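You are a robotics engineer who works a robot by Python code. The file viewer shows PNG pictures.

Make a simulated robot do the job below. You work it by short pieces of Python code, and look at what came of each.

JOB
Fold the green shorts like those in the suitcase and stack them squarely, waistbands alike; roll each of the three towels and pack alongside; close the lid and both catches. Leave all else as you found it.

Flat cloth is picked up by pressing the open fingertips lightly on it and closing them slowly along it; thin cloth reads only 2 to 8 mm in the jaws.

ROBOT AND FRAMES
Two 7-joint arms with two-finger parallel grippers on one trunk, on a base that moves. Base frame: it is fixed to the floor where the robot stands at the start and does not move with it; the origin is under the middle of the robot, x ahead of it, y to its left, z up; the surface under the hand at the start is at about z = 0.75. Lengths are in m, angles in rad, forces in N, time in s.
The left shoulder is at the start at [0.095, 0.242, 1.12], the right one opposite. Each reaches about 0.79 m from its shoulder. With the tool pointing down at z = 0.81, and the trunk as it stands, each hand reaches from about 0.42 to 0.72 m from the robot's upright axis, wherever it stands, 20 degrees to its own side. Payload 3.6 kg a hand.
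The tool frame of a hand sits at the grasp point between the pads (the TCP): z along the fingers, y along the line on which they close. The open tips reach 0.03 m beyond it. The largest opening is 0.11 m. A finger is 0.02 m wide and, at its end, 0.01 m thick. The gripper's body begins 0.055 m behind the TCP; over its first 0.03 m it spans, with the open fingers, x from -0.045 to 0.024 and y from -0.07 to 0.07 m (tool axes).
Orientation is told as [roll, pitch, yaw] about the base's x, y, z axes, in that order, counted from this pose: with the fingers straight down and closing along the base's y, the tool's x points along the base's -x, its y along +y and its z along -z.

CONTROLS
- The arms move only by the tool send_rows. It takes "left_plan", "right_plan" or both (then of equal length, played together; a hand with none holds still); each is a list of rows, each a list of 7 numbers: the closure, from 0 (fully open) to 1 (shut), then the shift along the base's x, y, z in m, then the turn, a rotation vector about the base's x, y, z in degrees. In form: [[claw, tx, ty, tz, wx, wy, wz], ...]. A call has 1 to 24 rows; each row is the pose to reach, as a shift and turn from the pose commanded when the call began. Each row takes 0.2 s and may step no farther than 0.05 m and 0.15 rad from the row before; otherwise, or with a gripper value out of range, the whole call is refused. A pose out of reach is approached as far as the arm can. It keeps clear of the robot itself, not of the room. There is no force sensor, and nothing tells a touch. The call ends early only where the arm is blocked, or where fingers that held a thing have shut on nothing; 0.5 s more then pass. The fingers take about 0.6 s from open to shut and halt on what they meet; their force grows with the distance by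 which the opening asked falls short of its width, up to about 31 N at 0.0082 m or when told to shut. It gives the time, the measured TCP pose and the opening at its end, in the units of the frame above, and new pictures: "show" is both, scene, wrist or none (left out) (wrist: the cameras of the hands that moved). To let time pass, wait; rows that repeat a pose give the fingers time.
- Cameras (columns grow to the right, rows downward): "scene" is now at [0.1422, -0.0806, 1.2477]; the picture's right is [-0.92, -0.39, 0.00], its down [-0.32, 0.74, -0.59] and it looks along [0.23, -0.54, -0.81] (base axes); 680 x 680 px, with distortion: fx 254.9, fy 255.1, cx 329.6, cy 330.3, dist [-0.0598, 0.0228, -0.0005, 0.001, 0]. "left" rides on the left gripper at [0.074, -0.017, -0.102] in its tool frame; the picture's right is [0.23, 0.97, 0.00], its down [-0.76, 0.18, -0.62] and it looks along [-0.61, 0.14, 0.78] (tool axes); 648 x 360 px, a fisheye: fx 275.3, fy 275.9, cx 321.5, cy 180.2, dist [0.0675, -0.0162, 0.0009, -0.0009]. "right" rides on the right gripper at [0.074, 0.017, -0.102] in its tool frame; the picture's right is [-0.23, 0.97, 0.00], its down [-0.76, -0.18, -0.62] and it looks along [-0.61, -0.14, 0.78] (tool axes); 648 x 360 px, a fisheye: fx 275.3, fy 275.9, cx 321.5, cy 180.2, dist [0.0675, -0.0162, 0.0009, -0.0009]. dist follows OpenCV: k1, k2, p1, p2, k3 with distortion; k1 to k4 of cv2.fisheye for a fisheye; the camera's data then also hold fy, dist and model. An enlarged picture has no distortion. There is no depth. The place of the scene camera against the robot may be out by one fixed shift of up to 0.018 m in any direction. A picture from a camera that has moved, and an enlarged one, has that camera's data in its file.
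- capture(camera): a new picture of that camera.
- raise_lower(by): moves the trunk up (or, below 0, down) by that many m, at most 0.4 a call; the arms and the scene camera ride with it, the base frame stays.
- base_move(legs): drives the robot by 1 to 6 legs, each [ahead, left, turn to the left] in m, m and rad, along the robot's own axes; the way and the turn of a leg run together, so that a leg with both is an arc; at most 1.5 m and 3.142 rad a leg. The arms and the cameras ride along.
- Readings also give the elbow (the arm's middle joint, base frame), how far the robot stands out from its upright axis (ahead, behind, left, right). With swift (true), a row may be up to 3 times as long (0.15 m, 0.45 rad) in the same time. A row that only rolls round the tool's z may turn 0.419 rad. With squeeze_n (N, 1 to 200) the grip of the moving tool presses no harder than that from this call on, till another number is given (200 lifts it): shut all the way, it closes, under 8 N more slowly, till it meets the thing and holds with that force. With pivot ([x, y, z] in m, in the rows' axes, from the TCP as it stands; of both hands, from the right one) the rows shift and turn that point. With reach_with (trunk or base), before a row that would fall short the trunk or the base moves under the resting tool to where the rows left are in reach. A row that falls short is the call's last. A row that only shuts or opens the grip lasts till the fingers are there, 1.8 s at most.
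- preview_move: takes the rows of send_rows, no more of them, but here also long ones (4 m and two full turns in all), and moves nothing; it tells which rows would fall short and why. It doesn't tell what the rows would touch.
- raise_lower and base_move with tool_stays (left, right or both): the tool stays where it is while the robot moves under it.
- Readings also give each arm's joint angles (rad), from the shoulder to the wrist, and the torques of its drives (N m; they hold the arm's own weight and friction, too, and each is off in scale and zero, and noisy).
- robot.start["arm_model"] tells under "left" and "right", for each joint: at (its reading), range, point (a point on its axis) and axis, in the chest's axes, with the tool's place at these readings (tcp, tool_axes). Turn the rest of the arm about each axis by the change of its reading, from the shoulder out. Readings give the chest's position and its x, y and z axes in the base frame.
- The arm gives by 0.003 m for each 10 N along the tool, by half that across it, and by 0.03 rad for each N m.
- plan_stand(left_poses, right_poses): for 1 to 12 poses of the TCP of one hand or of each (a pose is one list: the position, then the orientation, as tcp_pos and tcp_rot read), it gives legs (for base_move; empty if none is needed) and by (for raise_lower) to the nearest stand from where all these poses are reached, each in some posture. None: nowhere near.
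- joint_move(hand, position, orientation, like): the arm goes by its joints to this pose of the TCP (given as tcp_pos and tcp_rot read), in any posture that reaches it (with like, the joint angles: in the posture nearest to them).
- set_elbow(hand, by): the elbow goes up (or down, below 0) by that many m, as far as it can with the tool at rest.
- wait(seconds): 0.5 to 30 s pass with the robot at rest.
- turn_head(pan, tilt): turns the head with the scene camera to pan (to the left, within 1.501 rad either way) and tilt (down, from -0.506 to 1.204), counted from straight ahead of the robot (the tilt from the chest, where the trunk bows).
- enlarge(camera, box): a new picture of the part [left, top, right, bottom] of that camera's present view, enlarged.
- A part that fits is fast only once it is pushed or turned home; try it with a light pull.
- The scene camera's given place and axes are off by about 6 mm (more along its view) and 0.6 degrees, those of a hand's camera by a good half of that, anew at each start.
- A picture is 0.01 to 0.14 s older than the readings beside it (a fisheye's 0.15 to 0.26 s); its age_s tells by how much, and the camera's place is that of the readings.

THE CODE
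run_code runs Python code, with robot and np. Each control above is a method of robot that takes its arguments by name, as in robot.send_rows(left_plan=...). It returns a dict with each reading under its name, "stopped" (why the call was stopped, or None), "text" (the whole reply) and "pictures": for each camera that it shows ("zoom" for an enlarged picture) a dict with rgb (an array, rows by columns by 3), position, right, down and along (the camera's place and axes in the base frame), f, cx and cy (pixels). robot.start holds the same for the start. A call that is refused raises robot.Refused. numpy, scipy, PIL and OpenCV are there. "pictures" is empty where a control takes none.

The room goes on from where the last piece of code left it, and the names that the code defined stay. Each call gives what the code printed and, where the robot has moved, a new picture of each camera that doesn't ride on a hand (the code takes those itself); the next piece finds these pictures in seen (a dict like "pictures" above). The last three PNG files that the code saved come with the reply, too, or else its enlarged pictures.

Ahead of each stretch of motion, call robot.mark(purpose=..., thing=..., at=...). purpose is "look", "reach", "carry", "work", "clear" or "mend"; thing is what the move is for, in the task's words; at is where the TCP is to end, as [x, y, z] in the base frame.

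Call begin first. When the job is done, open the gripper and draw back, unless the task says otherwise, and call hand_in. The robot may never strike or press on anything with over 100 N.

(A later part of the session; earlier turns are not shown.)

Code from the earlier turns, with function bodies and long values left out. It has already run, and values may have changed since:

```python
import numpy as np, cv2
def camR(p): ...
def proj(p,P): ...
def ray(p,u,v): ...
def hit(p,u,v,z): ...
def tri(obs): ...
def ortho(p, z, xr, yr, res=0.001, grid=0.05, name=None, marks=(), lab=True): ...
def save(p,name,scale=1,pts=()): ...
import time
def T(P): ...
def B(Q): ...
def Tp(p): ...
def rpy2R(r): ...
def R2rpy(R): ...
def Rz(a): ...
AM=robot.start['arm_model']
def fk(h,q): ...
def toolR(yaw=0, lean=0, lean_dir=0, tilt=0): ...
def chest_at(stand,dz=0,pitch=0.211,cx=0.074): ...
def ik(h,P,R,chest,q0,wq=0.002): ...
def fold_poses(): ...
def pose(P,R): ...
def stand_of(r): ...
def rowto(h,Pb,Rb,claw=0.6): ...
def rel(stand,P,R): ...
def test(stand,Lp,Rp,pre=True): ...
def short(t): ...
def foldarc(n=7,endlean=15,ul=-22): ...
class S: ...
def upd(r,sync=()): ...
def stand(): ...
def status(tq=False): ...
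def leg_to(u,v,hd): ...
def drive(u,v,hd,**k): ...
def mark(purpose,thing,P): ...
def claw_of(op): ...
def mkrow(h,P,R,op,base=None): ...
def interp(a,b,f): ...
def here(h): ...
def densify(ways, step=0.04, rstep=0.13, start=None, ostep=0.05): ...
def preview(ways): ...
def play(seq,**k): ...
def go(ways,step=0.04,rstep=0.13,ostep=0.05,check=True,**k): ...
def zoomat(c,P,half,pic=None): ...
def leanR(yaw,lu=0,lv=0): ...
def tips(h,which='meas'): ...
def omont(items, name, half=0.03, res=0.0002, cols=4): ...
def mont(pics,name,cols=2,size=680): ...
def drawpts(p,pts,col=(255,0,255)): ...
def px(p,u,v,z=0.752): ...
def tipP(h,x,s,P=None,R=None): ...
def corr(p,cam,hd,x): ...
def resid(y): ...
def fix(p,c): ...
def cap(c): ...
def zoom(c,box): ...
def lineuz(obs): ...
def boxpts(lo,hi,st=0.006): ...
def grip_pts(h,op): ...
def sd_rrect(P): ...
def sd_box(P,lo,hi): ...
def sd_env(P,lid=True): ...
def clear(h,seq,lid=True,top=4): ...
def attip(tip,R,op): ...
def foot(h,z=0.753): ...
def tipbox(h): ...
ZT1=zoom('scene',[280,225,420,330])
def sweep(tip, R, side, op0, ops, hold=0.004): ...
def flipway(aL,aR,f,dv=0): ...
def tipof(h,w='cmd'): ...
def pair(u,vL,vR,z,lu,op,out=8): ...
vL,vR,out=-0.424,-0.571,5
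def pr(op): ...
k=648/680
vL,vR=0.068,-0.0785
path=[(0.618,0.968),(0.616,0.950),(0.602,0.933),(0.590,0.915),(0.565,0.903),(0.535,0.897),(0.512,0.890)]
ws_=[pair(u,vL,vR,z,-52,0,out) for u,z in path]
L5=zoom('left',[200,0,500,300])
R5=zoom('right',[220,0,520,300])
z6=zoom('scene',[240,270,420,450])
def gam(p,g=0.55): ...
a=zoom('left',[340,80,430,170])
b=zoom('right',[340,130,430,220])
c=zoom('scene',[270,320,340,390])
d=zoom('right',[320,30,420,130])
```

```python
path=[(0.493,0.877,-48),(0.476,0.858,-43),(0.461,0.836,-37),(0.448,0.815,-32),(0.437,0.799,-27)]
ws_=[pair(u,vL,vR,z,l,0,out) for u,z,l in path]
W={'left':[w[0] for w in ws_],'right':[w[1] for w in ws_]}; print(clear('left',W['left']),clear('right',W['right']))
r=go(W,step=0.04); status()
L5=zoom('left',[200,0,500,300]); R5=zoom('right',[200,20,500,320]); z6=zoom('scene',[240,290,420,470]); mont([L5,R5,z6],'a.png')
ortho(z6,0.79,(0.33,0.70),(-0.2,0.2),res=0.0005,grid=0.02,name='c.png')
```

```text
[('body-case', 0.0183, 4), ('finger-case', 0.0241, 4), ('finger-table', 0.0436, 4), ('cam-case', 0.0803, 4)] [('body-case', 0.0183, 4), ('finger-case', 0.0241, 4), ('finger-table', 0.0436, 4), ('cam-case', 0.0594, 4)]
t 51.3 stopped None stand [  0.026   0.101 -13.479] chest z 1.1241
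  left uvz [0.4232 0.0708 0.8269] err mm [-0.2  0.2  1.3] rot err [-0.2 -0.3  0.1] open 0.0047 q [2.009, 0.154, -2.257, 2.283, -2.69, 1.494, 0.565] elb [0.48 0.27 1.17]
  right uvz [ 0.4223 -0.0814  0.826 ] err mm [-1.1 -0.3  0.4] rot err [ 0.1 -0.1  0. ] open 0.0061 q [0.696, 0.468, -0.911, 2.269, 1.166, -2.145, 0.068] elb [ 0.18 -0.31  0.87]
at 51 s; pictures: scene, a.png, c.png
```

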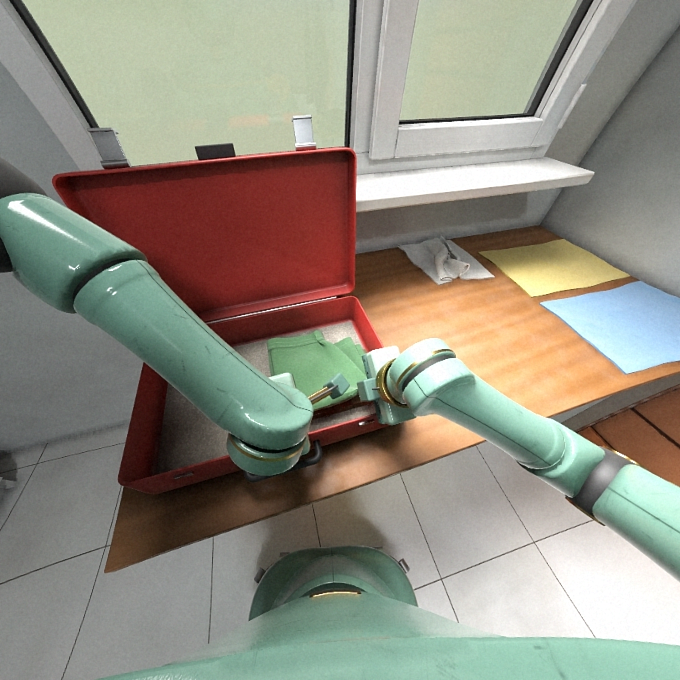

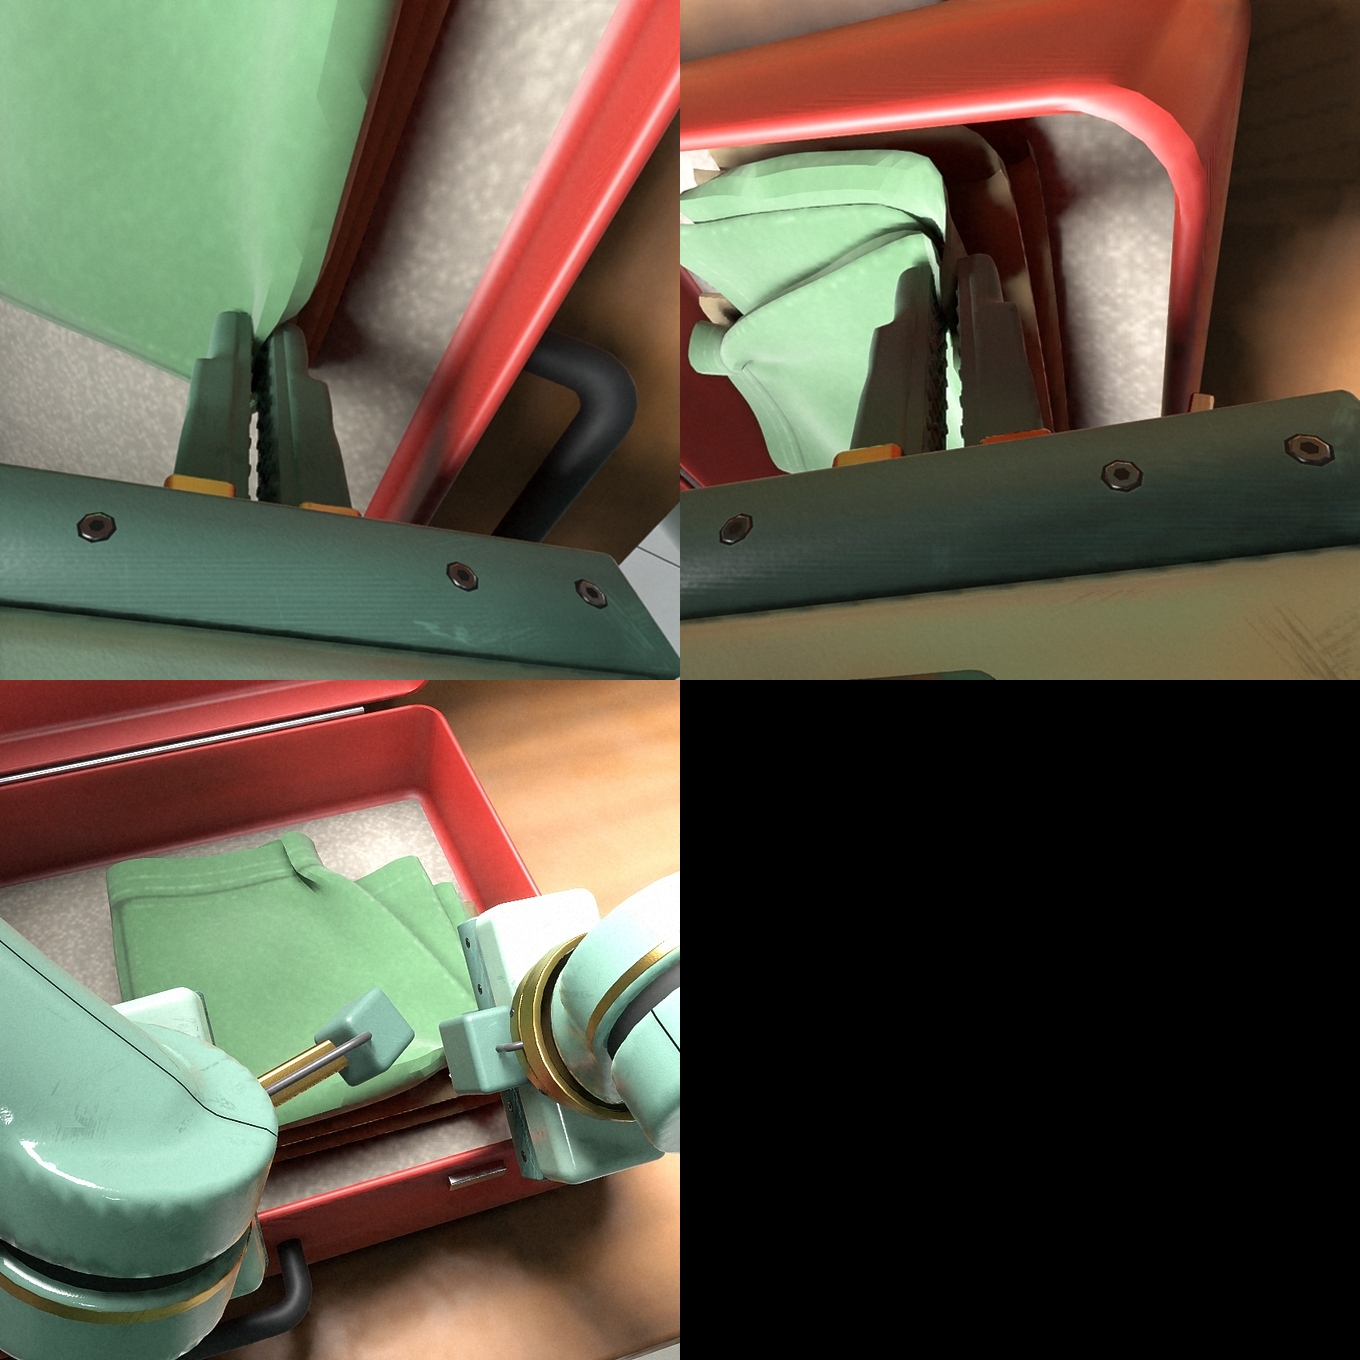

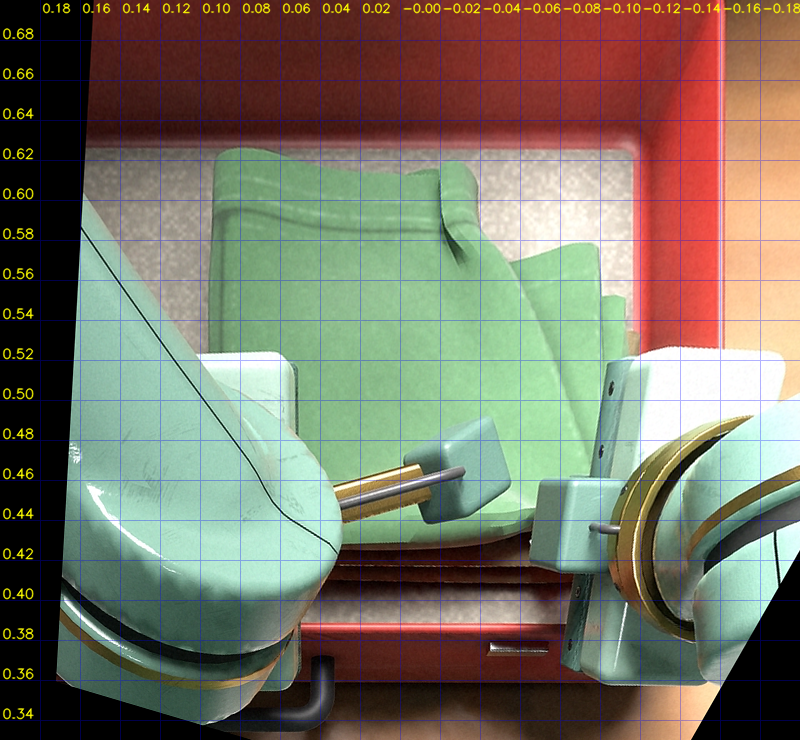

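```python
W={}
for h,v,o in(('left',vL,out),('right',vR,-out)):
    R=leanR(90,-27,o); tip=np.array([0.437,v,0.7995])
    a=sweep(tip,R,1,0.005,[0.024])[0]
    b=(a[0]-0.02*R[:,2],R,0.026); c=(a[0]-0.05*R[:,2],R,0.03)
    d=attip([0.42,v+(0.10 if h=='left' else -0.10),0.90],leanR(60,-10,o),0.04)
    W[h]=[a,a,b,c,d]
sq=densify(W,step=[0.02,0.02,0.012,0.03,0.04]); print(preview(sq),clear('left',sq['left']),clear('right',sq['right']))
mark('clear','green shorts',W['right'][-1][0])
r=play(sq); status()
z6=zoom('scene',[250,300,410,460]); save(z6,'a.png',1.5)
ortho(z6,0.79,(0.33,0.70),(-0.2,0.2),res=0.0005,grid=0.02,name='c.png')
L5=zoom('left',[100,0,460,360]); R5=zoom('right',[220,0,580,360]); mont([L5,R5],'b.png')
```

```text
every row is in reach [('body-case', 0.0189, 0), ('finger-case', 0.0202, 4), ('finger-table', 0.043, 0), ('wrist-case', 0.0861, 1)] [('body-case', 0.0189, 0), ('finger-case', 0.0202, 4), ('finger-table', 0.043, 0), ('cam-case', 0.0609, 1)]
t 54.4 stopped None stand [  0.026   0.101 -13.479] chest z 1.1233
  left uvz [0.4162 0.1699 0.9298] err mm [ 1.4 -0.7  0.4] rot err [ 0.2  0.1 -0.1] open 0.0407 q [2.449, 0.66, -2.279, 2.51, -1.991, 1.169, -0.429] elb [0.43 0.43 1.27]
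  right uvz [ 0.4145 -0.1817  0.9297] err mm [-0.3 -0.6  0.3] rot err [0.  0.1 0. ] open 0.041 q [1.143, 0.761, -0.822, 2.213, 2.143, -2.386, 0.803] elb [ 0.21 -0.4   0.99]
at 54 s; pictures: scene, a.png, c.png, b.png
```

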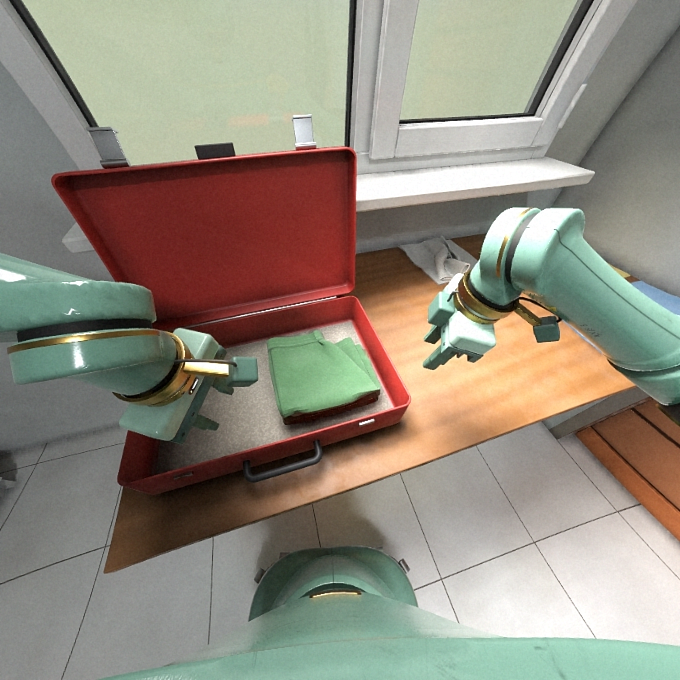

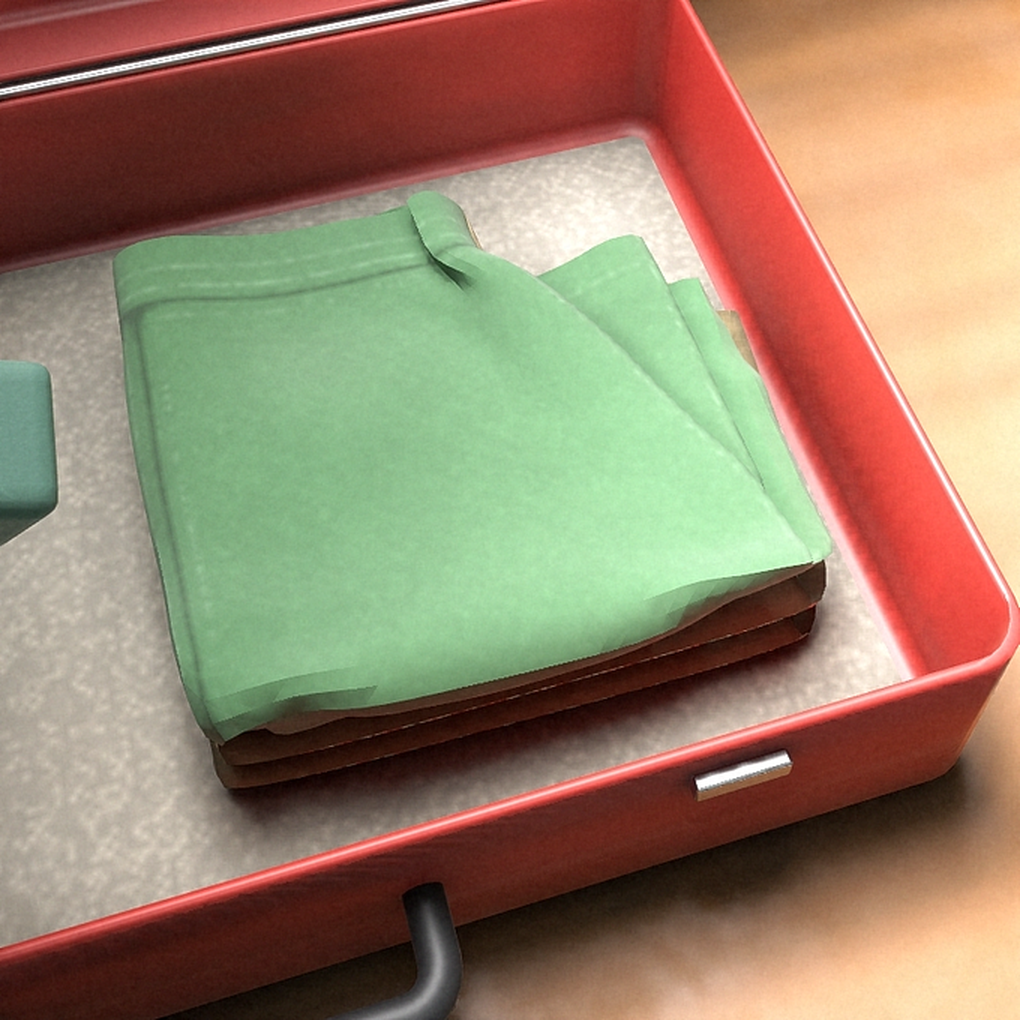

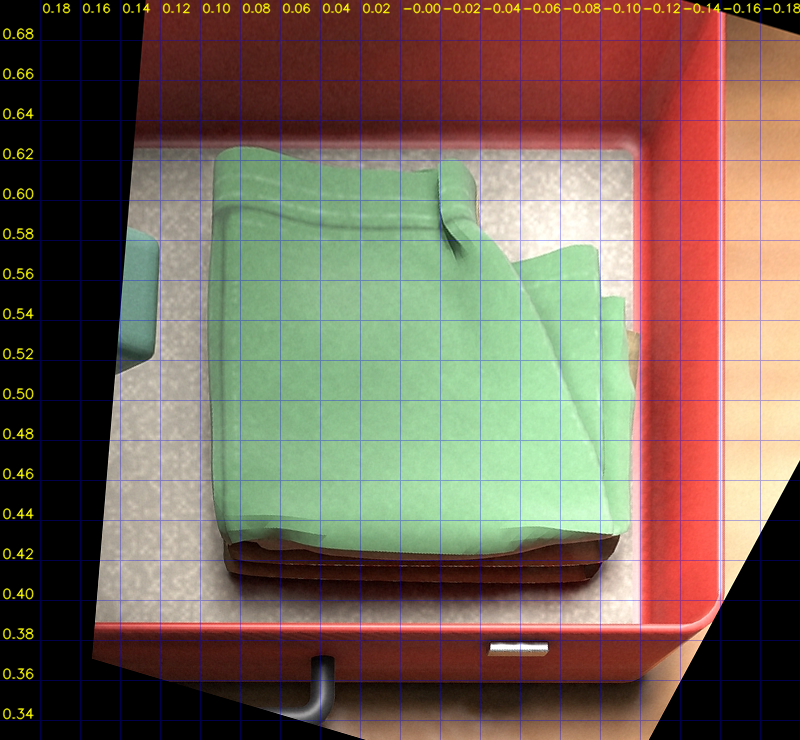

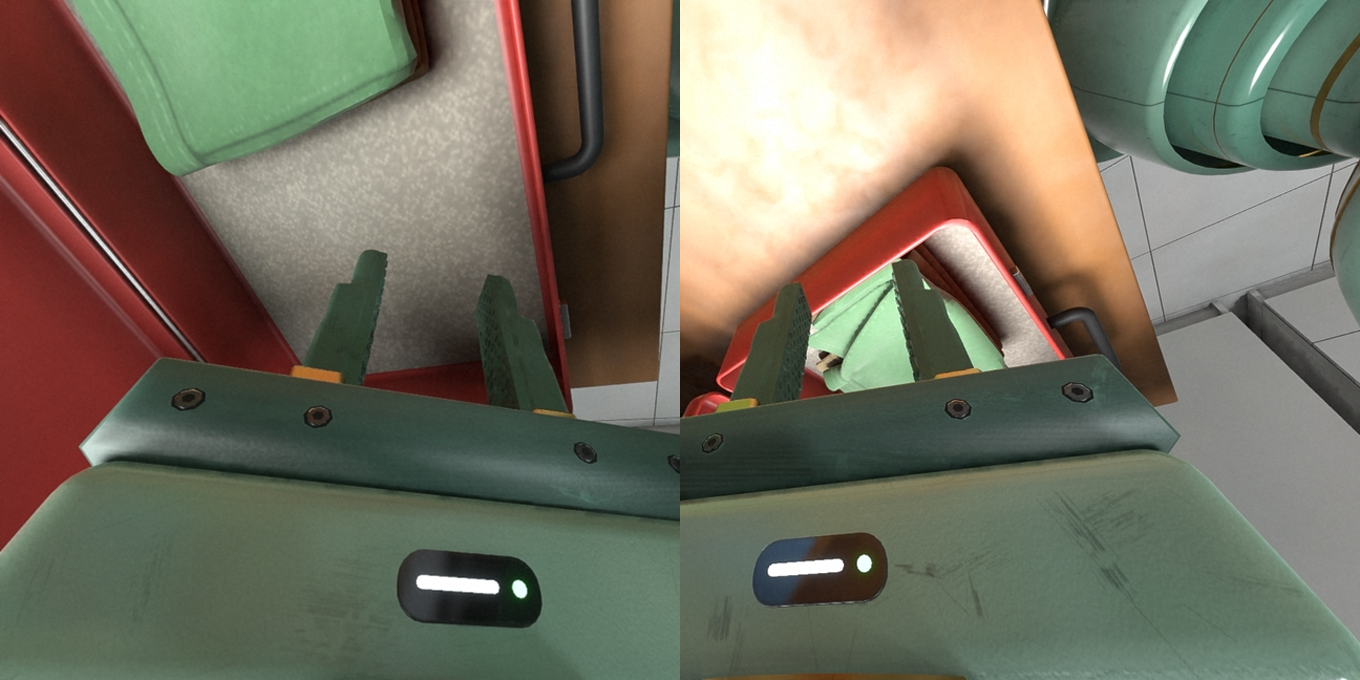

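```python
import shutil,os
print(shutil.which('gcc'),shutil.which('cc'),os.cpu_count())
q0=np.zeros(7)
for h in('left','right'):
    p,R,pts,ax=fk(h,q0); print(h,p,'\n',np.round(R,2),'\n',np.round(ax,2))
rng=np.random.default_rng(0)
def margin(h,q):
    rg=np.array(AM[h]['range']); return np.minimum(q-rg[:,0],rg[:,1]-q)
def track(h,poses,chest,q):
    out=[]
    for P,R in poses:
        q,e,pts=ik(h,P,R,chest,q); out.append((q,e,pts))
    return out
ch=chest_at((0,0,0),0.0)
for h,sg,yaw in(('left',1,90),('left',1,-90),('right',-1,90)):
    poses=[attip([0.46,0.075*sg,0.765],leanR(yaw,l,5*sg),0)[:2] for l in(0,-25,-50,-25,0,25,45,55)]
    seen_=[]
    for t in range(25):
        rg=np.array(AM[h]['range']); q=rng.uniform(rg[:,0],rg[:,1]); q[:4]=[1.2,0.4,-1.2,1.8]
        q,e,pts=ik(h,*poses[0],ch,q)
        if e>1e-3: continue
        key=(np.sign(q[5]),np.sign(q[4]),np.round(q[6]/2))
        if key in seen_: continue
        seen_.append(key); o=track(h,poses,ch,q)
        print(h,yaw,'err',[round(x[1],3) for x in o]); print('   ',np.round(o[2][0],2),np.round(o[0][0],2),np.round(o[6][0],2))
```

```text
None None 2
left [ 0.0199  0.2416 -0.79  ] 
 [[-1.  0.  0.]
 [ 0.  1. -0.]
 [-0. -0. -1.]] 
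 [[-0.   -1.    0.  ]
 [ 1.   -0.    0.  ]
 [-0.    0.    1.  ]
 [-0.   -1.    0.  ]
 [-0.    0.    1.  ]
 [-0.   -0.87  0.5 ]
 [-0.    0.    1.  ]]
right [ 0.0196 -0.2416 -0.7899] 
 [[-1. -0.  0.]
 [ 0.  1. -0.]
 [-0. -0. -1.]] 
 [[-0.   -1.    0.  ]
 [-1.    0.   -0.  ]
 [ 0.   -0.   -1.  ]
 [-0.   -1.    0.  ]
 [ 0.   -0.   -1.  ]
 [ 0.   -0.87 -0.5 ]
 [ 0.   -0.   -1.  ]]
left 90 err [np.float64(0.0), np.float64(0.0), np.float64(0.0), np.float64(0.0), np.float64(0.0), np.float64(0.012), np.float64(0.017), np.float64(0.013)]
    [ 0.27  0.31 -0.85  2.18  2.27  1.64 -1.16] [ 0.82  0.25 -0.78  1.8   2.83  2.54 -1.64] [ 1.38 -0.24 -0.67  0.06  2.83  2.73 -2.43]
left 90 err [np.float64(0.0), np.float64(0.0), np.float64(0.044), np.float64(0.0), np.float64(0.0), np.float64(0.0), np.float64(0.0), np.float64(0.007)]
    [ 2.07 -0.16 -2.54  2.12 -2.83  1.45  0.73] [ 1.1   0.43 -1.16  1.8  -2.83  2.08 -1.09] [ 1.7  -0.03 -2.44  0.76 -1.07  1.95 -1.75]
left 90 err [np.float64(0.0), np.float64(0.0), np.float64(0.0), np.float64(0.0), np.float64(0.0), np.float64(0.0), np.float64(0.0), np.float64(0.01)]
    [ 1.33  0.49 -1.96  2.18  0.64 -1.91 -2.15] [ 1.53  0.49 -1.71  1.8   1.77 -1.54 -2.91] [ 1.31  0.09 -1.29  0.76  2.67 -2.56 -2.97]
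left 90 err [np.float64(0.0), np.float64(0.0), np.float64(0.044), np.float64(0.0), np.float64(0.0), np.float64(0.0), np.float64(0.0), np.float64(0.007)]
    [ 2.07 -0.16 -2.54  2.12 -2.83  1.45  0.73] [ 1.54  0.49 -1.71  1.8  -2.27  1.54 -0.67] [ 1.7  -0.03 -2.44  0.76 -1.07  1.95 -1.75]
left -90 err [np.float64(0.0), np.float64(0.0), np.float64(0.0), np.float64(0.0), np.float64(0.0), np.float64(0.0), np.float64(0.0), np.float64(0.009)]
    [ 1.87  0.06 -2.53  2.18  0.85 -1.74  1.62] [ 2.15  0.12 -2.53  1.8   2.07 -0.65 -0.09] [ 1.46  0.1  -1.7   0.76  2.83 -2.26 -0.09]
left -90 err [np.float64(0.0), np.float64(0.002), np.float64(0.084), np.float64(0.002), np.float64(0.0), np.float64(0.0), np.float64(0.0), np.float64(0.007)]
    [ 1.73  0.42 -2.05  2.08 -2.83  1.48  2.97] [ 1.7   0.45 -1.92  1.8  -2.09  1.34  2.58] [ 1.57  0.07 -1.99  0.76 -1.58  2.11  1.45]
left -90 err [np.float64(0.0), np.float64(0.0), np.float64(0.0), np.float64(0.0), np.float64(0.0), np.float64(0.012), np.float64(0.017), np.float64(0.013)]
    [ 0.02  0.03 -0.58  2.18  2.29  1.43  1.69] [ 0.71  0.13 -0.63  1.8   2.42  2.81  1.13] [ 1.38 -0.24 -0.67  0.06  2.83  2.73  0.71]
right 90 err [np.float64(0.0), np.float64(0.0), np.float64(0.0), np.float64(0.0), np.float64(0.0), np.float64(0.0), np.float64(0.0), np.float64(0.009)]
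    [ 0.78  0.54 -1.38  2.19  0.39 -1.85  0.45] [ 1.07  0.42 -1.13  1.8   1.72 -2.12  0.33] [ 1.31  0.09 -1.28  0.76  2.67 -2.57  0.18]
right 90 err [np.float64(0.0), np.float64(0.002), np.float64(0.084), np.float64(0.002), np.float64(0.0), np.float64(0.0), np.float64(0.0), np.float64(0.007)]
    [ 1.73  0.42 -2.05  2.08 -2.83  1.48  2.97] [ 1.9   0.36 -2.18  1.8  -1.85  1.06  2.69] [ 1.57  0.07 -1.99  0.76 -1.58  2.11  1.45]
right 90 err [np.float64(0.0), np.float64(0.0), np.float64(0.0), np.float64(0.0), np.float64(0.0), np.float64(0.012), np.float64(0.017), np.float64(0.013)]
    [ 0.27  0.31 -0.85  2.18  2.28  1.63  1.98] [ 0.82  0.25 -0.78  1.8   2.83  2.54  1.5 ] [ 1.38 -0.24 -0.67  0.06  2.83  2.73  0.71]
at 54 s; pictures: none, as the robot has not moved
```

```python
sim=r'''
import numpy as np, cv2
from scipy.linalg import cho_factor, cho_solve
from PIL import Image
class Sim:
    # units mm; force unit = weight of one node
    def __init__(s,L=400,ds=5.,t=4.,Lg=16.,k0=0.0,mu_t=0.45,mu_c=0.7,mu_p=0.9,kc=150.):
        s.N=int(L/ds)+1; s.ds=ds; s.t=t; s.x=np.stack([np.arange(s.N)*ds,np.full(s.N,t/2)],1)
        s.kb=Lg**3/ds/ds; s.ks=1500.; s.kc=kc; s.mu=(mu_t,mu_c,mu_p); s.th0=np.zeros(s.N-2); s.yl=k0*ds/2; s.k2=2*s.kb if k0>0 else 0
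        s.g=np.array([-200.,100,0,40]); s.fr=None; s.damp=0.4
        i,j=np.meshgrid(np.arange(s.N),np.arange(s.N-1),indexing='ij'); s.ok=(i<j-1)|(i>j+2)
    def frame(s,g):
        a=np.radians(g[2]); return g[:2],np.array([np.cos(a),-np.sin(a)]),np.array([np.sin(a),np.cos(a)]) # tip, forward axis, up axis
    def contacts(s,x,g,pairs):
        I=[];W=[];Nn=[];D=[];K=[]
        d=x[:,1]-s.t/2; i=np.nonzero(d<0)[0]
        I.append(np.stack([i,i,i],1));W.append(np.tile([1.,0,0],(len(i),1)));Nn.append(np.tile([0.,1],(len(i),1)));D.append(-d[i]);K.append(np.zeros(len(i),int))
        i,j=pairs; a=x[j]; e=x[j+1]-a; u=np.clip(((x[i]-a)*e).sum(1)/(e*e).sum(1),0,1); r=x[i]-a-u[:,None]*e; d=np.sqrt((r*r).sum(1))+1e-9; m=d<s.t
        I.append(np.stack([i,j,j+1],1)[m]);W.append(np.stack([np.ones_like(u),u-1,-u],1)[m]);Nn.append((r/d[:,None])[m]);D.append((s.t-d)[m]);K.append(np.ones(m.sum(),int))
        o,f,up=s.frame(g); ii=np.r_[np.arange(s.N),np.arange(s.N-1)]; jj=np.r_[np.arange(s.N),np.arange(1,s.N)]; p=(x[ii]+x[jj])/2-o
        for sg in(-1,1):
            y=sg*(p@f)-g[3]/2-5; z=p@up-45; rr=np.where(y>0,4.,1.)
            qy=np.abs(y)-5+rr; qz=np.abs(z)-45+rr; my=np.maximum(qy,0); mz=np.maximum(qz,0); ln=np.hypot(my,mz)
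            d=ln+np.minimum(np.maximum(qy,qz),0)-rr-s.t/2; m=d<0
            ny=np.where(ln>0,my/(ln+1e-12),qy>qz)*np.sign(y)*sg; nz=np.where(ln>0,mz/(ln+1e-12),qy<=qz)*np.sign(z)
            I.append(np.stack([ii,jj,jj],1)[m]);W.append(np.tile([.5,.5,0],(m.sum(),1)));Nn.append((ny[:,None]*f+nz[:,None]*up)[m]);D.append(-d[m]);K.append(np.full(m.sum(),2 if sg<0 else 3))
        return [np.concatenate(v) for v in(I,W,Nn,D,K)]
    def ang(s,x):
        e=np.diff(x,axis=0); l=np.sqrt((e*e).sum(1)); return e,l,np.arctan2(e[:-1,0]*e[1:,1]-e[:-1,1]*e[1:,0],(e[:-1]*e[1:]).sum(1))
    def ener(s,x,x0,g,pairs,fr,hess):
        e,l,th=s.ang(x); I,W,Nn,D,K=s.contacts(x,g,pairs); eps=0.01
        fI,fW,fT,fL,fo=fr; u=((x[fI]-x0[fI])*fW[:,:,None]).sum(1); u=(u*fT).sum(1)-fo; su=np.sqrt(u*u+eps*eps)
        E=x[:,1].sum()+.5*s.damp*((x-x0)**2).sum()+.5*s.ks*((l-s.ds)**2).sum()+.5*s.kb*(th**2).sum()+.5*s.k2*((th-s.th0)**2).sum()+.5*s.kc*(D**2).sum()+(fL*su).sum()
        if not hess: return E
        n=s.N; t=e/l[:,None]; p=np.stack([-t[:,1],t[:,0]],1); a=np.arange(n-1); b=np.arange(n-2); pl=p/l[:,None]
        II=np.concatenate([np.stack([a,a+1,a],1),np.stack([a,a+1,a],1),np.stack([b,b+1,b+2],1),I,fI])
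        J=np.concatenate([np.stack([-t,t,0*t],1),np.stack([-p,p,0*p],1),np.stack([pl[:-1],-pl[:-1]-pl[1:],pl[1:]],1),W[:,:,None]*Nn[:,None,:],fW[:,:,None]*fT[:,None,:]]).reshape(-1,6)
        F=np.concatenate([s.ks*(l-s.ds),0*l,s.kb*th+s.k2*(th-s.th0),-s.kc*D,fL*u/su])
        Kk=np.concatenate([np.full(n-1,s.ks),np.maximum(s.ks*(l-s.ds)/l,0),np.full(n-2,s.kb+s.k2),np.full(len(D),s.kc),fL/su])
        idx=(II[:,:,None]*2+np.arange(2)).reshape(-1,6)
        G=np.bincount(idx.ravel(),(J*F[:,None]).ravel(),2*n)+s.damp*(x-x0).ravel(); G[1::2]+=1
        H=np.bincount((idx[:,:,None]*2*n+idx[:,None,:]).ravel(),(Kk[:,None,None]*J[:,:,None]*J[:,None,:]).ravel(),4*n*n).reshape(2*n,2*n); H[np.diag_indices(2*n)]+=s.damp
        return E,G,H
    def step(s,g):
        x0=s.x.copy(); g0=s.g; x=x0.copy(); mid=(x0[1:]+x0[:-1])/2
        pairs=np.nonzero((((x0[:,None]-mid[None])**2).sum(2)<(s.t+s.ds/2+4)**2)&s.ok)
        C=s.contacts(x0,g0,pairs)
        for outer in range(3):
            I,W,Nn,D,K=C; T=np.stack([-Nn[:,1],Nn[:,0]],1); lam=s.kc*D*np.array(s.mu+(s.mu[2],))[K]
            p=(x0[I]*W[:,:,None]).sum(1); o0,f0,u0=s.frame(g0); o1,f1,u1=s.frame(g); sg=np.where(K==2,-1,1)
            y=(p-o0)@f0+sg*(g[3]-g0[3])/2; z=(p-o0)@u0; off=((o1+y[:,None]*f1+z[:,None]*u1-p)*T).sum(1)*(K>=2)
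            fr=(I,W,T,lam,off)
            for it in range(12):
                E,G,H=s.ener(x,x0,g,pairs,fr,True); dx=-cho_solve(cho_factor(H,check_finite=False),G,check_finite=False).reshape(-1,2)
                m=np.abs(dx).max(); a=min(1,0.8/m)
                for k in range(8):
                    if s.ener(x+a*dx,x0,g,pairs,fr,False)<E: break
                    a*=0.4
                x=x+a*dx
                if m<0.004: break
            C=s.contacts(x,g,pairs)
        s.x=x; s.g=np.array(g,float); th=s.ang(x)[2]; s.th0=np.clip(s.th0,th-s.yl,th+s.yl); s.F=[s.kc*C[3][C[4]==k].sum() for k in(2,3)]
    def move(s,g,d=0.8,fmax=1500):
        g=np.array(g,float); g0=s.g.copy(); dg=g-g0
        n=max(1,int(np.ceil((np.hypot(*dg[:2])+abs(np.radians(dg[2]))*30+abs(dg[3])/2)/d))); 
        for k in range(n):
            gg=g0+dg*(k+1)/n
            if dg[3]<0 and hasattr(s,'F') and min(s.F)>fmax: gg[3]=s.g[3]
            s.step(gg)
    def settle(s,n=15):
        for k in range(n): s.step(s.g)
    def turns(s): return -s.ang(s.x)[2].sum()/2/np.pi*(-1)
    def draw(s,cx=None,lab='',sc=2.2,w=125,h=85):
        im=np.full((int(h*sc),int(w*sc),3),255,np.uint8); cx=s.x[:,0].min()-40 if cx is None else cx
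        f=lambda p:(np.stack([(p[...,0]-cx)*sc,(h-4-p[...,1])*sc],-1)*16).astype(np.int32)
        cv2.line(im,(0,int((h-4)*sc)),(im.shape[1],int((h-4)*sc)),(120,70,20),1)
        cv2.polylines(im,[f(s.x)],False,(60,60,200),int(s.t*sc),cv2.LINE_AA,4); cv2.polylines(im,[f(s.x)],False,(150,190,255),int(s.t*sc)-3,cv2.LINE_AA,4)
        o,ff,up=s.frame(s.g)
        for sg in(-1,1):
            P=np.array([o+ff*sg*(s.g[3]/2+a)+up*b for a,b in((0,0),(7,0),(10,3),(10,90),(0,90))]); cv2.polylines(im,[f(P)],True,(0,110,0),1,cv2.LINE_AA,4)
        cv2.putText(im,lab+' %.2f'%s.turns(),(2,12),0,0.42,(0,0,0),1,cv2.LINE_AA); cv2.rectangle(im,(0,0),(im.shape[1]-1,im.shape[0]-1),(200,200,200),1); return im
def sheet(fr,name,cols=5):
    fr=list(fr)
    while len(fr)%cols: fr.append(np.full_like(fr[0],255))
    Image.fromarray(np.vstack([np.hstack(fr[i:i+cols]) for i in range(0,len(fr),cols)])).save(name)
def front(P,lean,op):
    # pose with the front finger's inner tip corner at P
    a=np.radians(lean); return [P[0]-np.cos(a)*op/2,P[1]+np.sin(a)*op/2,lean,op]
def rear(P,lean,op):
    a=np.radians(lean); return [P[0]+np.cos(a)*op/2,P[1]-np.sin(a)*op/2,lean,op]
'''
open('sim2d.py','w').write(sim); exec(sim)
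t0=time.time(); fr=[]
for Lg,k0 in((16,0),(16,0.04),(12,0.04)):
    m=Sim(L=200,Lg=Lg,k0=k0); m.g=np.array(front((25,10),-5,30)); m.move(front((25,3),-5,30)); m.move(front((25,3),-5,24))
    m.move(front((25,3),10,22)); m.move(front((25,3),25,16)); fr.append(m.draw(-40,'lift'))
    m.move(front((25,3),25,2.5)); fr.append(m.draw(-40,'shut'))
    m.move(front((38,13),55,2.5)); fr.append(m.draw(-40,'over'))
    m.move(front((44,13),55,8)); m.move(front((75,30),55,8)); fr.append(m.draw(-40,'out')); m.settle(); fr.append(m.draw(-40,'rest'))
sheet(fr,'a.png'); print(time.time()-t0)
```

```text
4.589488506317139
at 54 s; pictures: a.png
```

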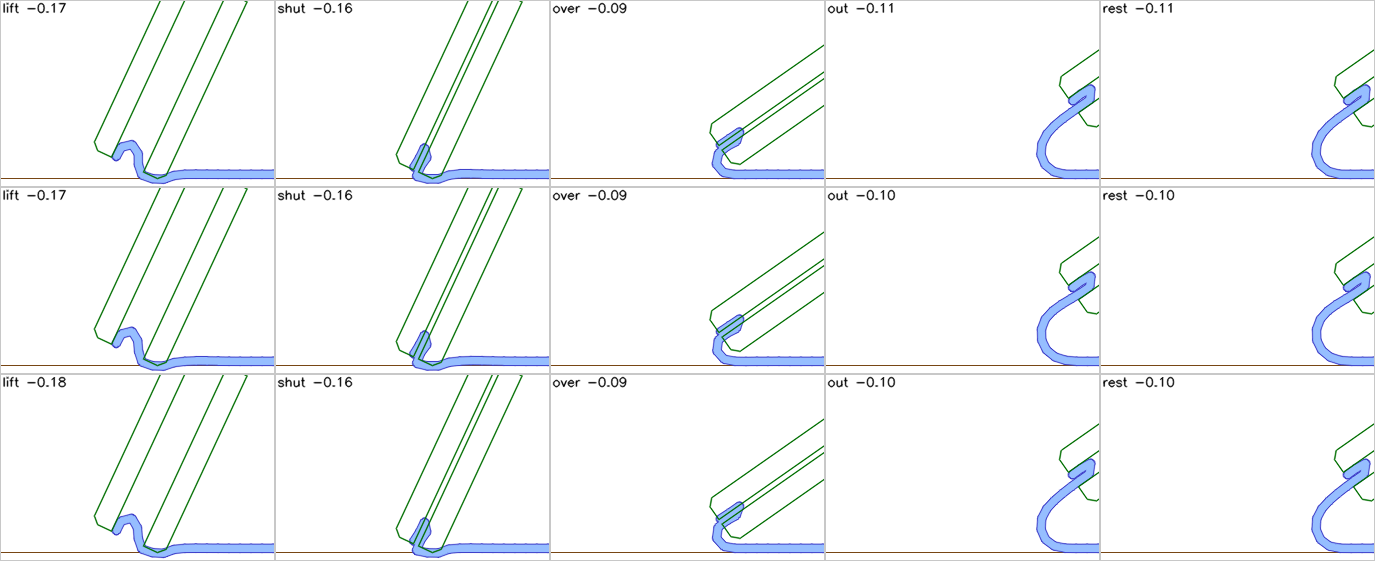

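```python
def mirror(m):
    m.x[:,0]*=-1; m.g[0]*=-1; m.g[2]*=-1; m.th0*=-1
def pinch(m,w):
    m.g=np.array(front((w,10),0,w+5)); m.move(front((w,3),0,w+5)); m.move(front((w,3),0,6.5))
def start_tuck(Lg,k0,w,fr,L=200,**k):
    m=Sim(L=L,Lg=Lg,k0=k0,**k); pinch(m,w); fr.append(m.draw(-40,'pinch'))
    # swing the tail under the outer finger (as after hanging and laying down)
    n=int(w/5)+3; x=m.x; g=m.g.copy(); m.move([g[0],20,0,6.5])
    p=m.x[n].copy(); rest=np.arange(1,m.N-n)*5.
    for i in range(n+1,m.N):
        sN=(i-n)*5.; h=p[1]-2
        m.x[i]=[p[0],p[1]-sN] if sN<h else [p[0]-(sN-h),2]
    m.th0=m.ang(m.x)[2]*(np.arange(m.N-2)<n-2)*(k0>0)
    mirror(m); m.settle(); return m
t0=time.time(); fr=[]
for Lg,k0,w in((12,0,30),(12,0.04,30),(16,0.04,30),(12,0,44),(16,0.04,44)):
    m=start_tuck(Lg,k0,w,fr); x0=m.g[0]; cx=x0-40
    m.move([x0+10,14,55,6.5]); fr.append(m.draw(cx,'over'))
    m.move(front((x0+12,11.3),55,14)); fr.append(m.draw(cx,'open')); g=m.g.copy(); m.move(g+[30,21,0,0]); fr.append(m.draw(cx,'out')); m.settle(40); fr.append(m.draw(cx,'rest'))
sheet(fr,'a.png'); print(time.time()-t0)
```

```text
10.94593596458435
at 54 s; pictures: a.png
```

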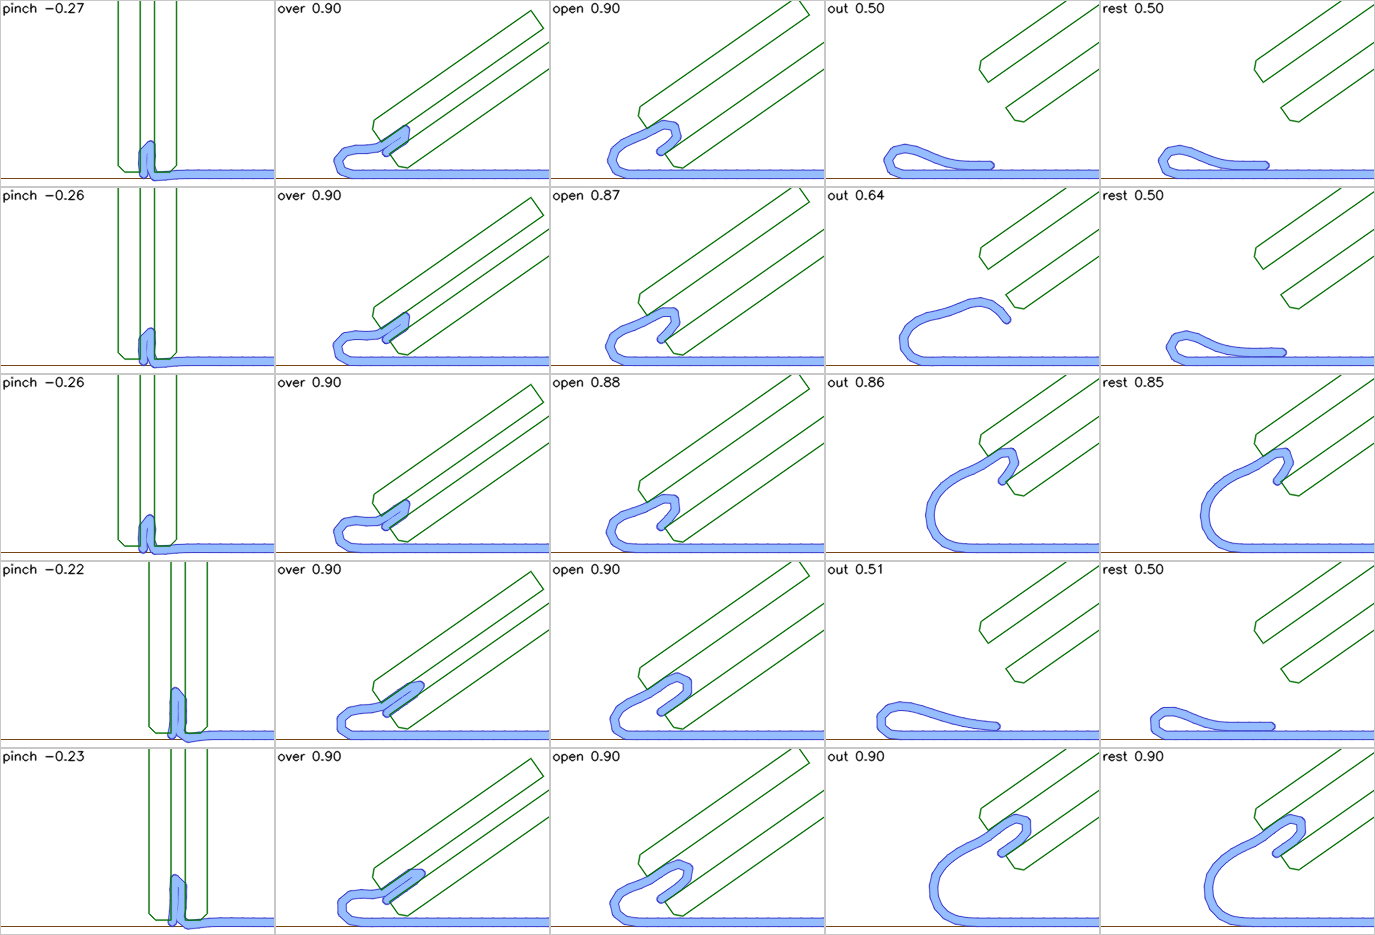

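```python
import copy
def plain(Lg,k0,F=50,L=400,**k):
    m=Sim(L=L,Lg=Lg,k0=k0,**k); r=5.; sN=np.arange(m.N)*5.; a=F-r
    for i,q in enumerate(sN):
        if q<a: m.x[i]=[F-q,2+2*r]
        elif q<a+np.pi*r: ph=(q-a)/r; m.x[i]=[r-r*np.sin(ph),2+r+r*np.cos(ph)]
        else: m.x[i]=[r+q-a-np.pi*r,2]
    m.th0=m.ang(m.x)[2]*(k0>0); m.settle(30); return m
def measure(m):
    up=m.x[:,1]>4.5
    if not up.any(): return None
    return m.x[:,0].min()-2, m.x[up,0].max()+2, m.x[:,1].max()+2
def axes(l): a=np.radians(l); return np.array([np.cos(a),-np.sin(a)]),np.array([np.sin(a),np.cos(a)])
def lowest(l,op):
    # lowest point of the fingers relative to the tip centre
    f,up=axes(l); return min(((sg*(op/2+6))*f+4*up)[1]-4 for sg in(-1,1)) if abs(l)>1 else 0
def stroke(m,fr,th1=-40,th2=50,wmax=None,sq=0.75,lab='',adv=0.5,deep=0.):
    xr,xf,H=measure(m); W=xf-xr
    if wmax: W=min(W,wmax)
    n=m.x[:,1]>4.5; area=(np.nonzero(n)[0].max()*5+W*0.7)*4 if not wmax else W*9
    d=2*np.sqrt(area/np.pi); og=d*sq
    f,up=axes(th1); C=np.array([xr+W/2,H/2]); op=W*np.cos(np.radians(th1))+H*abs(np.sin(np.radians(th1)))+4
    g=np.array([0,0.3-lowest(th1,op),th1,op]); g[0]=C[0]+(g[1]-C[1])*up[0]/up[1]
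    m.g=g+np.r_[up*25,0,0]; m.move(g,d=2.5); fr.append(m.draw(xr-45,lab+' in'))
    # close: rear finger slides on the table, front finger comes down its own line
    pf=g[:2]+f*op/2; g2=np.array([0,0.3-lowest(th1,og),th1,og]); g2[0]=g[0]+(op-og)*0.35
    m.move(g2); fr.append(m.draw(xr-45,'grip'))
    # turn about the middle of the held roll
    c_in=max(0,(d/2-g2[1]))/up[1]*0.5; P=g2[:2]+up*c_in; roll=np.radians(th2-th1)*d/2*adv
    for k in np.linspace(0,1,9)[1:]:
        l=th1+(th2-th1)*k; f,up=axes(l); t=P+[roll*k,0]-up*c_in; t[1]=max(t[1],4.2-lowest(l,og),d/2*0.9*np.sin(np.pi*k)**.5*0.7)
        m.move([t[0],t[1],l,og])
    fr.append(m.draw(xr-45,'turn'))
    g=m.g.copy(); pf=g[:2]+f*og/2; m.move(front(pf,th2,og+14)); m.move(m.g+np.r_[up*12,0,0]); fr.append(m.draw(xr-45,'open'))
    m.move(m.g+np.r_[up*25,0,0],d=1.5); m.g=m.g+[0,100,0,0]; m.settle(25); fr.append(m.draw(xr-45,'rest'))
t0=time.time(); fr=[]
m=plain(13,0.02,55)
stroke(m,fr,th1=-15,wmax=28,lab='1')
for i in range(5):
    if measure(m) is None: break
    stroke(m,fr,lab=str(i+2))
sheet(fr,'a.png'); print(time.time()-t0)
```

```text
19.70204520225525
at 54 s; pictures: a.png
```

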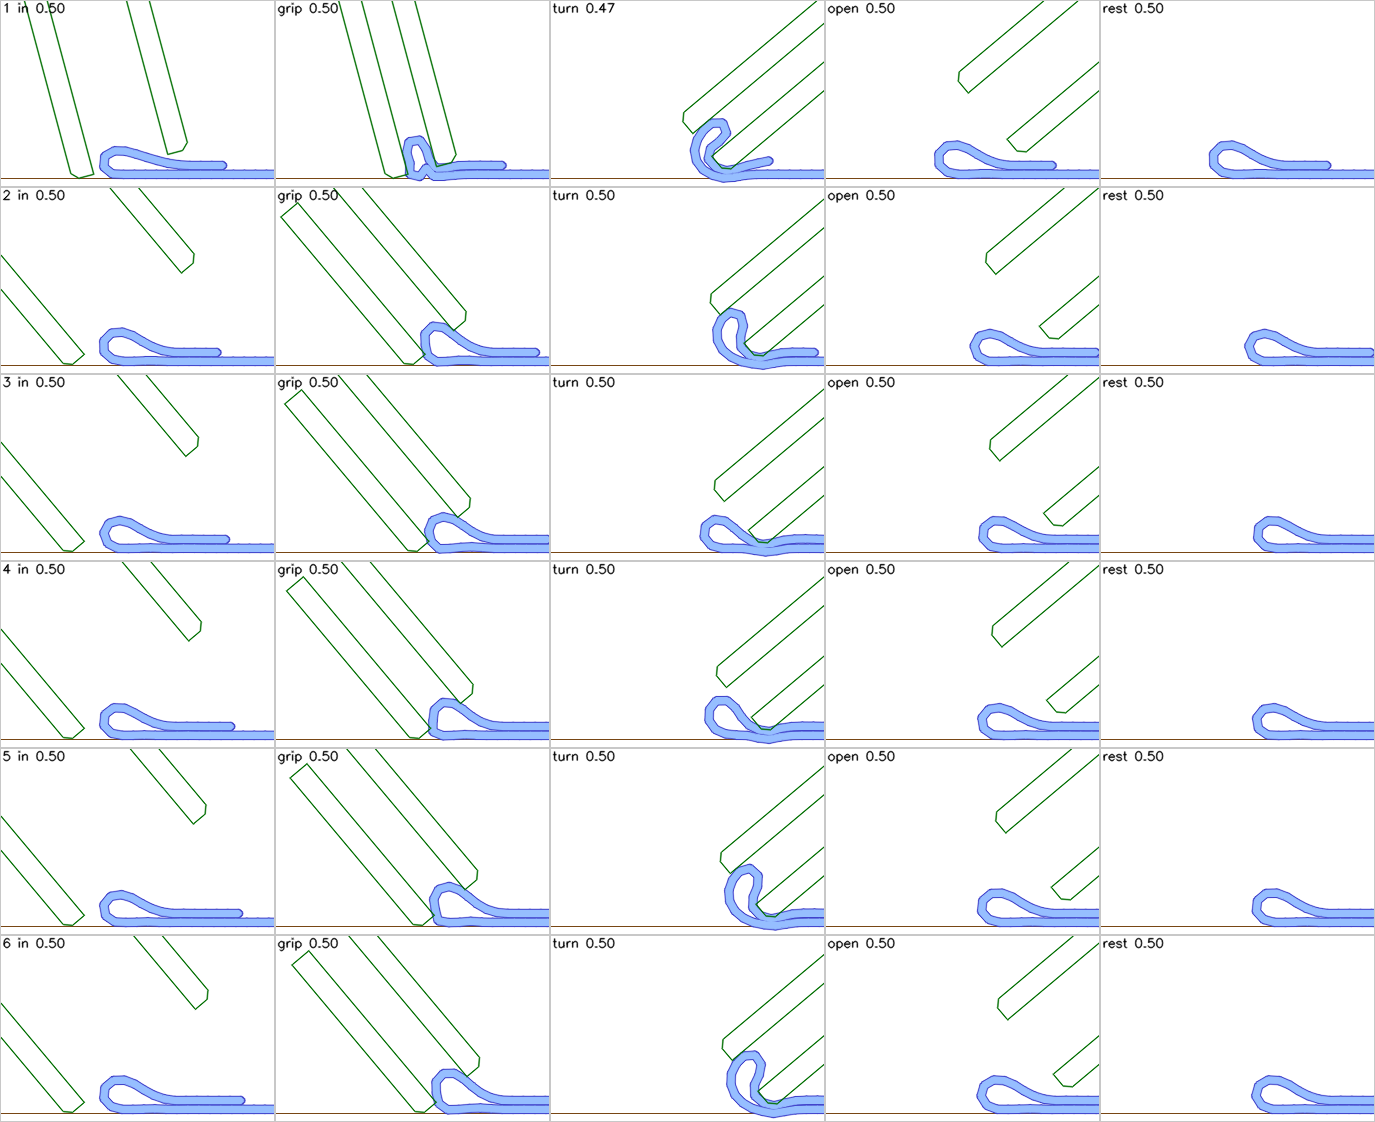

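```python
def vplane(p,u,vr,zr,res=0.0002,name=None):
    vs=np.arange(vr[1],vr[0],-res); zs=np.arange(zr[1],zr[0],-res); Z,V=np.meshgrid(zs,vs,indexing='ij')
    uv=proj(p,np.stack([np.full_like(Z,u),V,Z],-1)).astype(np.float32); im=cv2.remap(p['rgb'],uv[...,0],uv[...,1],cv2.INTER_CUBIC); ov=im.copy()
    for g in np.arange(np.ceil(vr[0]*100)/100,vr[1],0.01): c=int((vr[1]-g)/res); cv2.line(ov,(c,0),(c,im.shape[0]),(0,0,255),1)
    for g in np.arange(np.ceil(zr[0]*100)/100,zr[1],0.01): c=int((zr[1]-g)/res); cv2.line(ov,(0,c),(im.shape[1],c),(0,0,255),1)
    return cv2.addWeighted(ov,0.25,im,0.75,0)
def uplane(p,v,ur,zr,res=0.0002):
    us=np.arange(ur[0],ur[1],res); zs=np.arange(zr[1],zr[0],-res); Z,U=np.meshgrid(zs,us,indexing='ij')
    uv=proj(p,np.stack([U,np.full_like(Z,v),Z],-1)).astype(np.float32); im=cv2.remap(p['rgb'],uv[...,0],uv[...,1],cv2.INTER_CUBIC); ov=im.copy()
    for g in np.arange(np.ceil(ur[0]*100)/100,ur[1],0.01): c=int((g-ur[0])/res); cv2.line(ov,(c,0),(c,im.shape[0]),(0,0,255),1); cv2.putText(im,'%d'%round(g*100),(c+2,12),0,0.4,(255,255,0),1);cv2.putText(ov,'%d'%round(g*100),(c+2,12),0,0.4,(255,255,0),1)
    for g in np.arange(np.ceil(zr[0]*100)/100,zr[1],0.01): c=int((zr[1]-g)/res); cv2.line(ov,(0,c),(im.shape[1],c),(255,0,0) if abs(g-0.75)<1e-4 else (0,0,255),1)
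    return cv2.addWeighted(ov,0.25,im,0.75,0)
print(hit(ZT1,328/1.5,737/1.5,0.753),hit(ZT1,815/1.5,665/1.5,0.753),hit(ZT1,147/1.5,399/1.5,0.753),hit(ZT1,590/1.5,345/1.5,0.753),hit(ZT1,545/1.5,690/1.5,0.751))
zz=zoomat('scene',[0.73,-0.53,0.76],40)
Image.fromarray(np.vstack([vplane(ZT1,0.724,(-0.66,-0.42),(0.74,0.81)),vplane(zz,0.724,(-0.66,-0.42),(0.74,0.81))])).save('a.png')
print('loop top',tri([(ZT1,577/1.5,570/1.5),(zz,*proj(zz,hit(ZT1,577/1.5,570/1.5,0.79)))]))
save(zz,'b.png',1.3)
```

```text
[ 0.7262 -0.4451  0.753 ] [ 0.7112 -0.646   0.753 ] [ 0.9708 -0.4243  0.753 ] [ 0.9549 -0.6417  0.753 ] [ 0.7299 -0.5367  0.751 ]
loop top (array([ 0.7529, -0.5554,  0.79  ]), array([0., 0.]))
at 54 s; pictures: a.png, b.png
```

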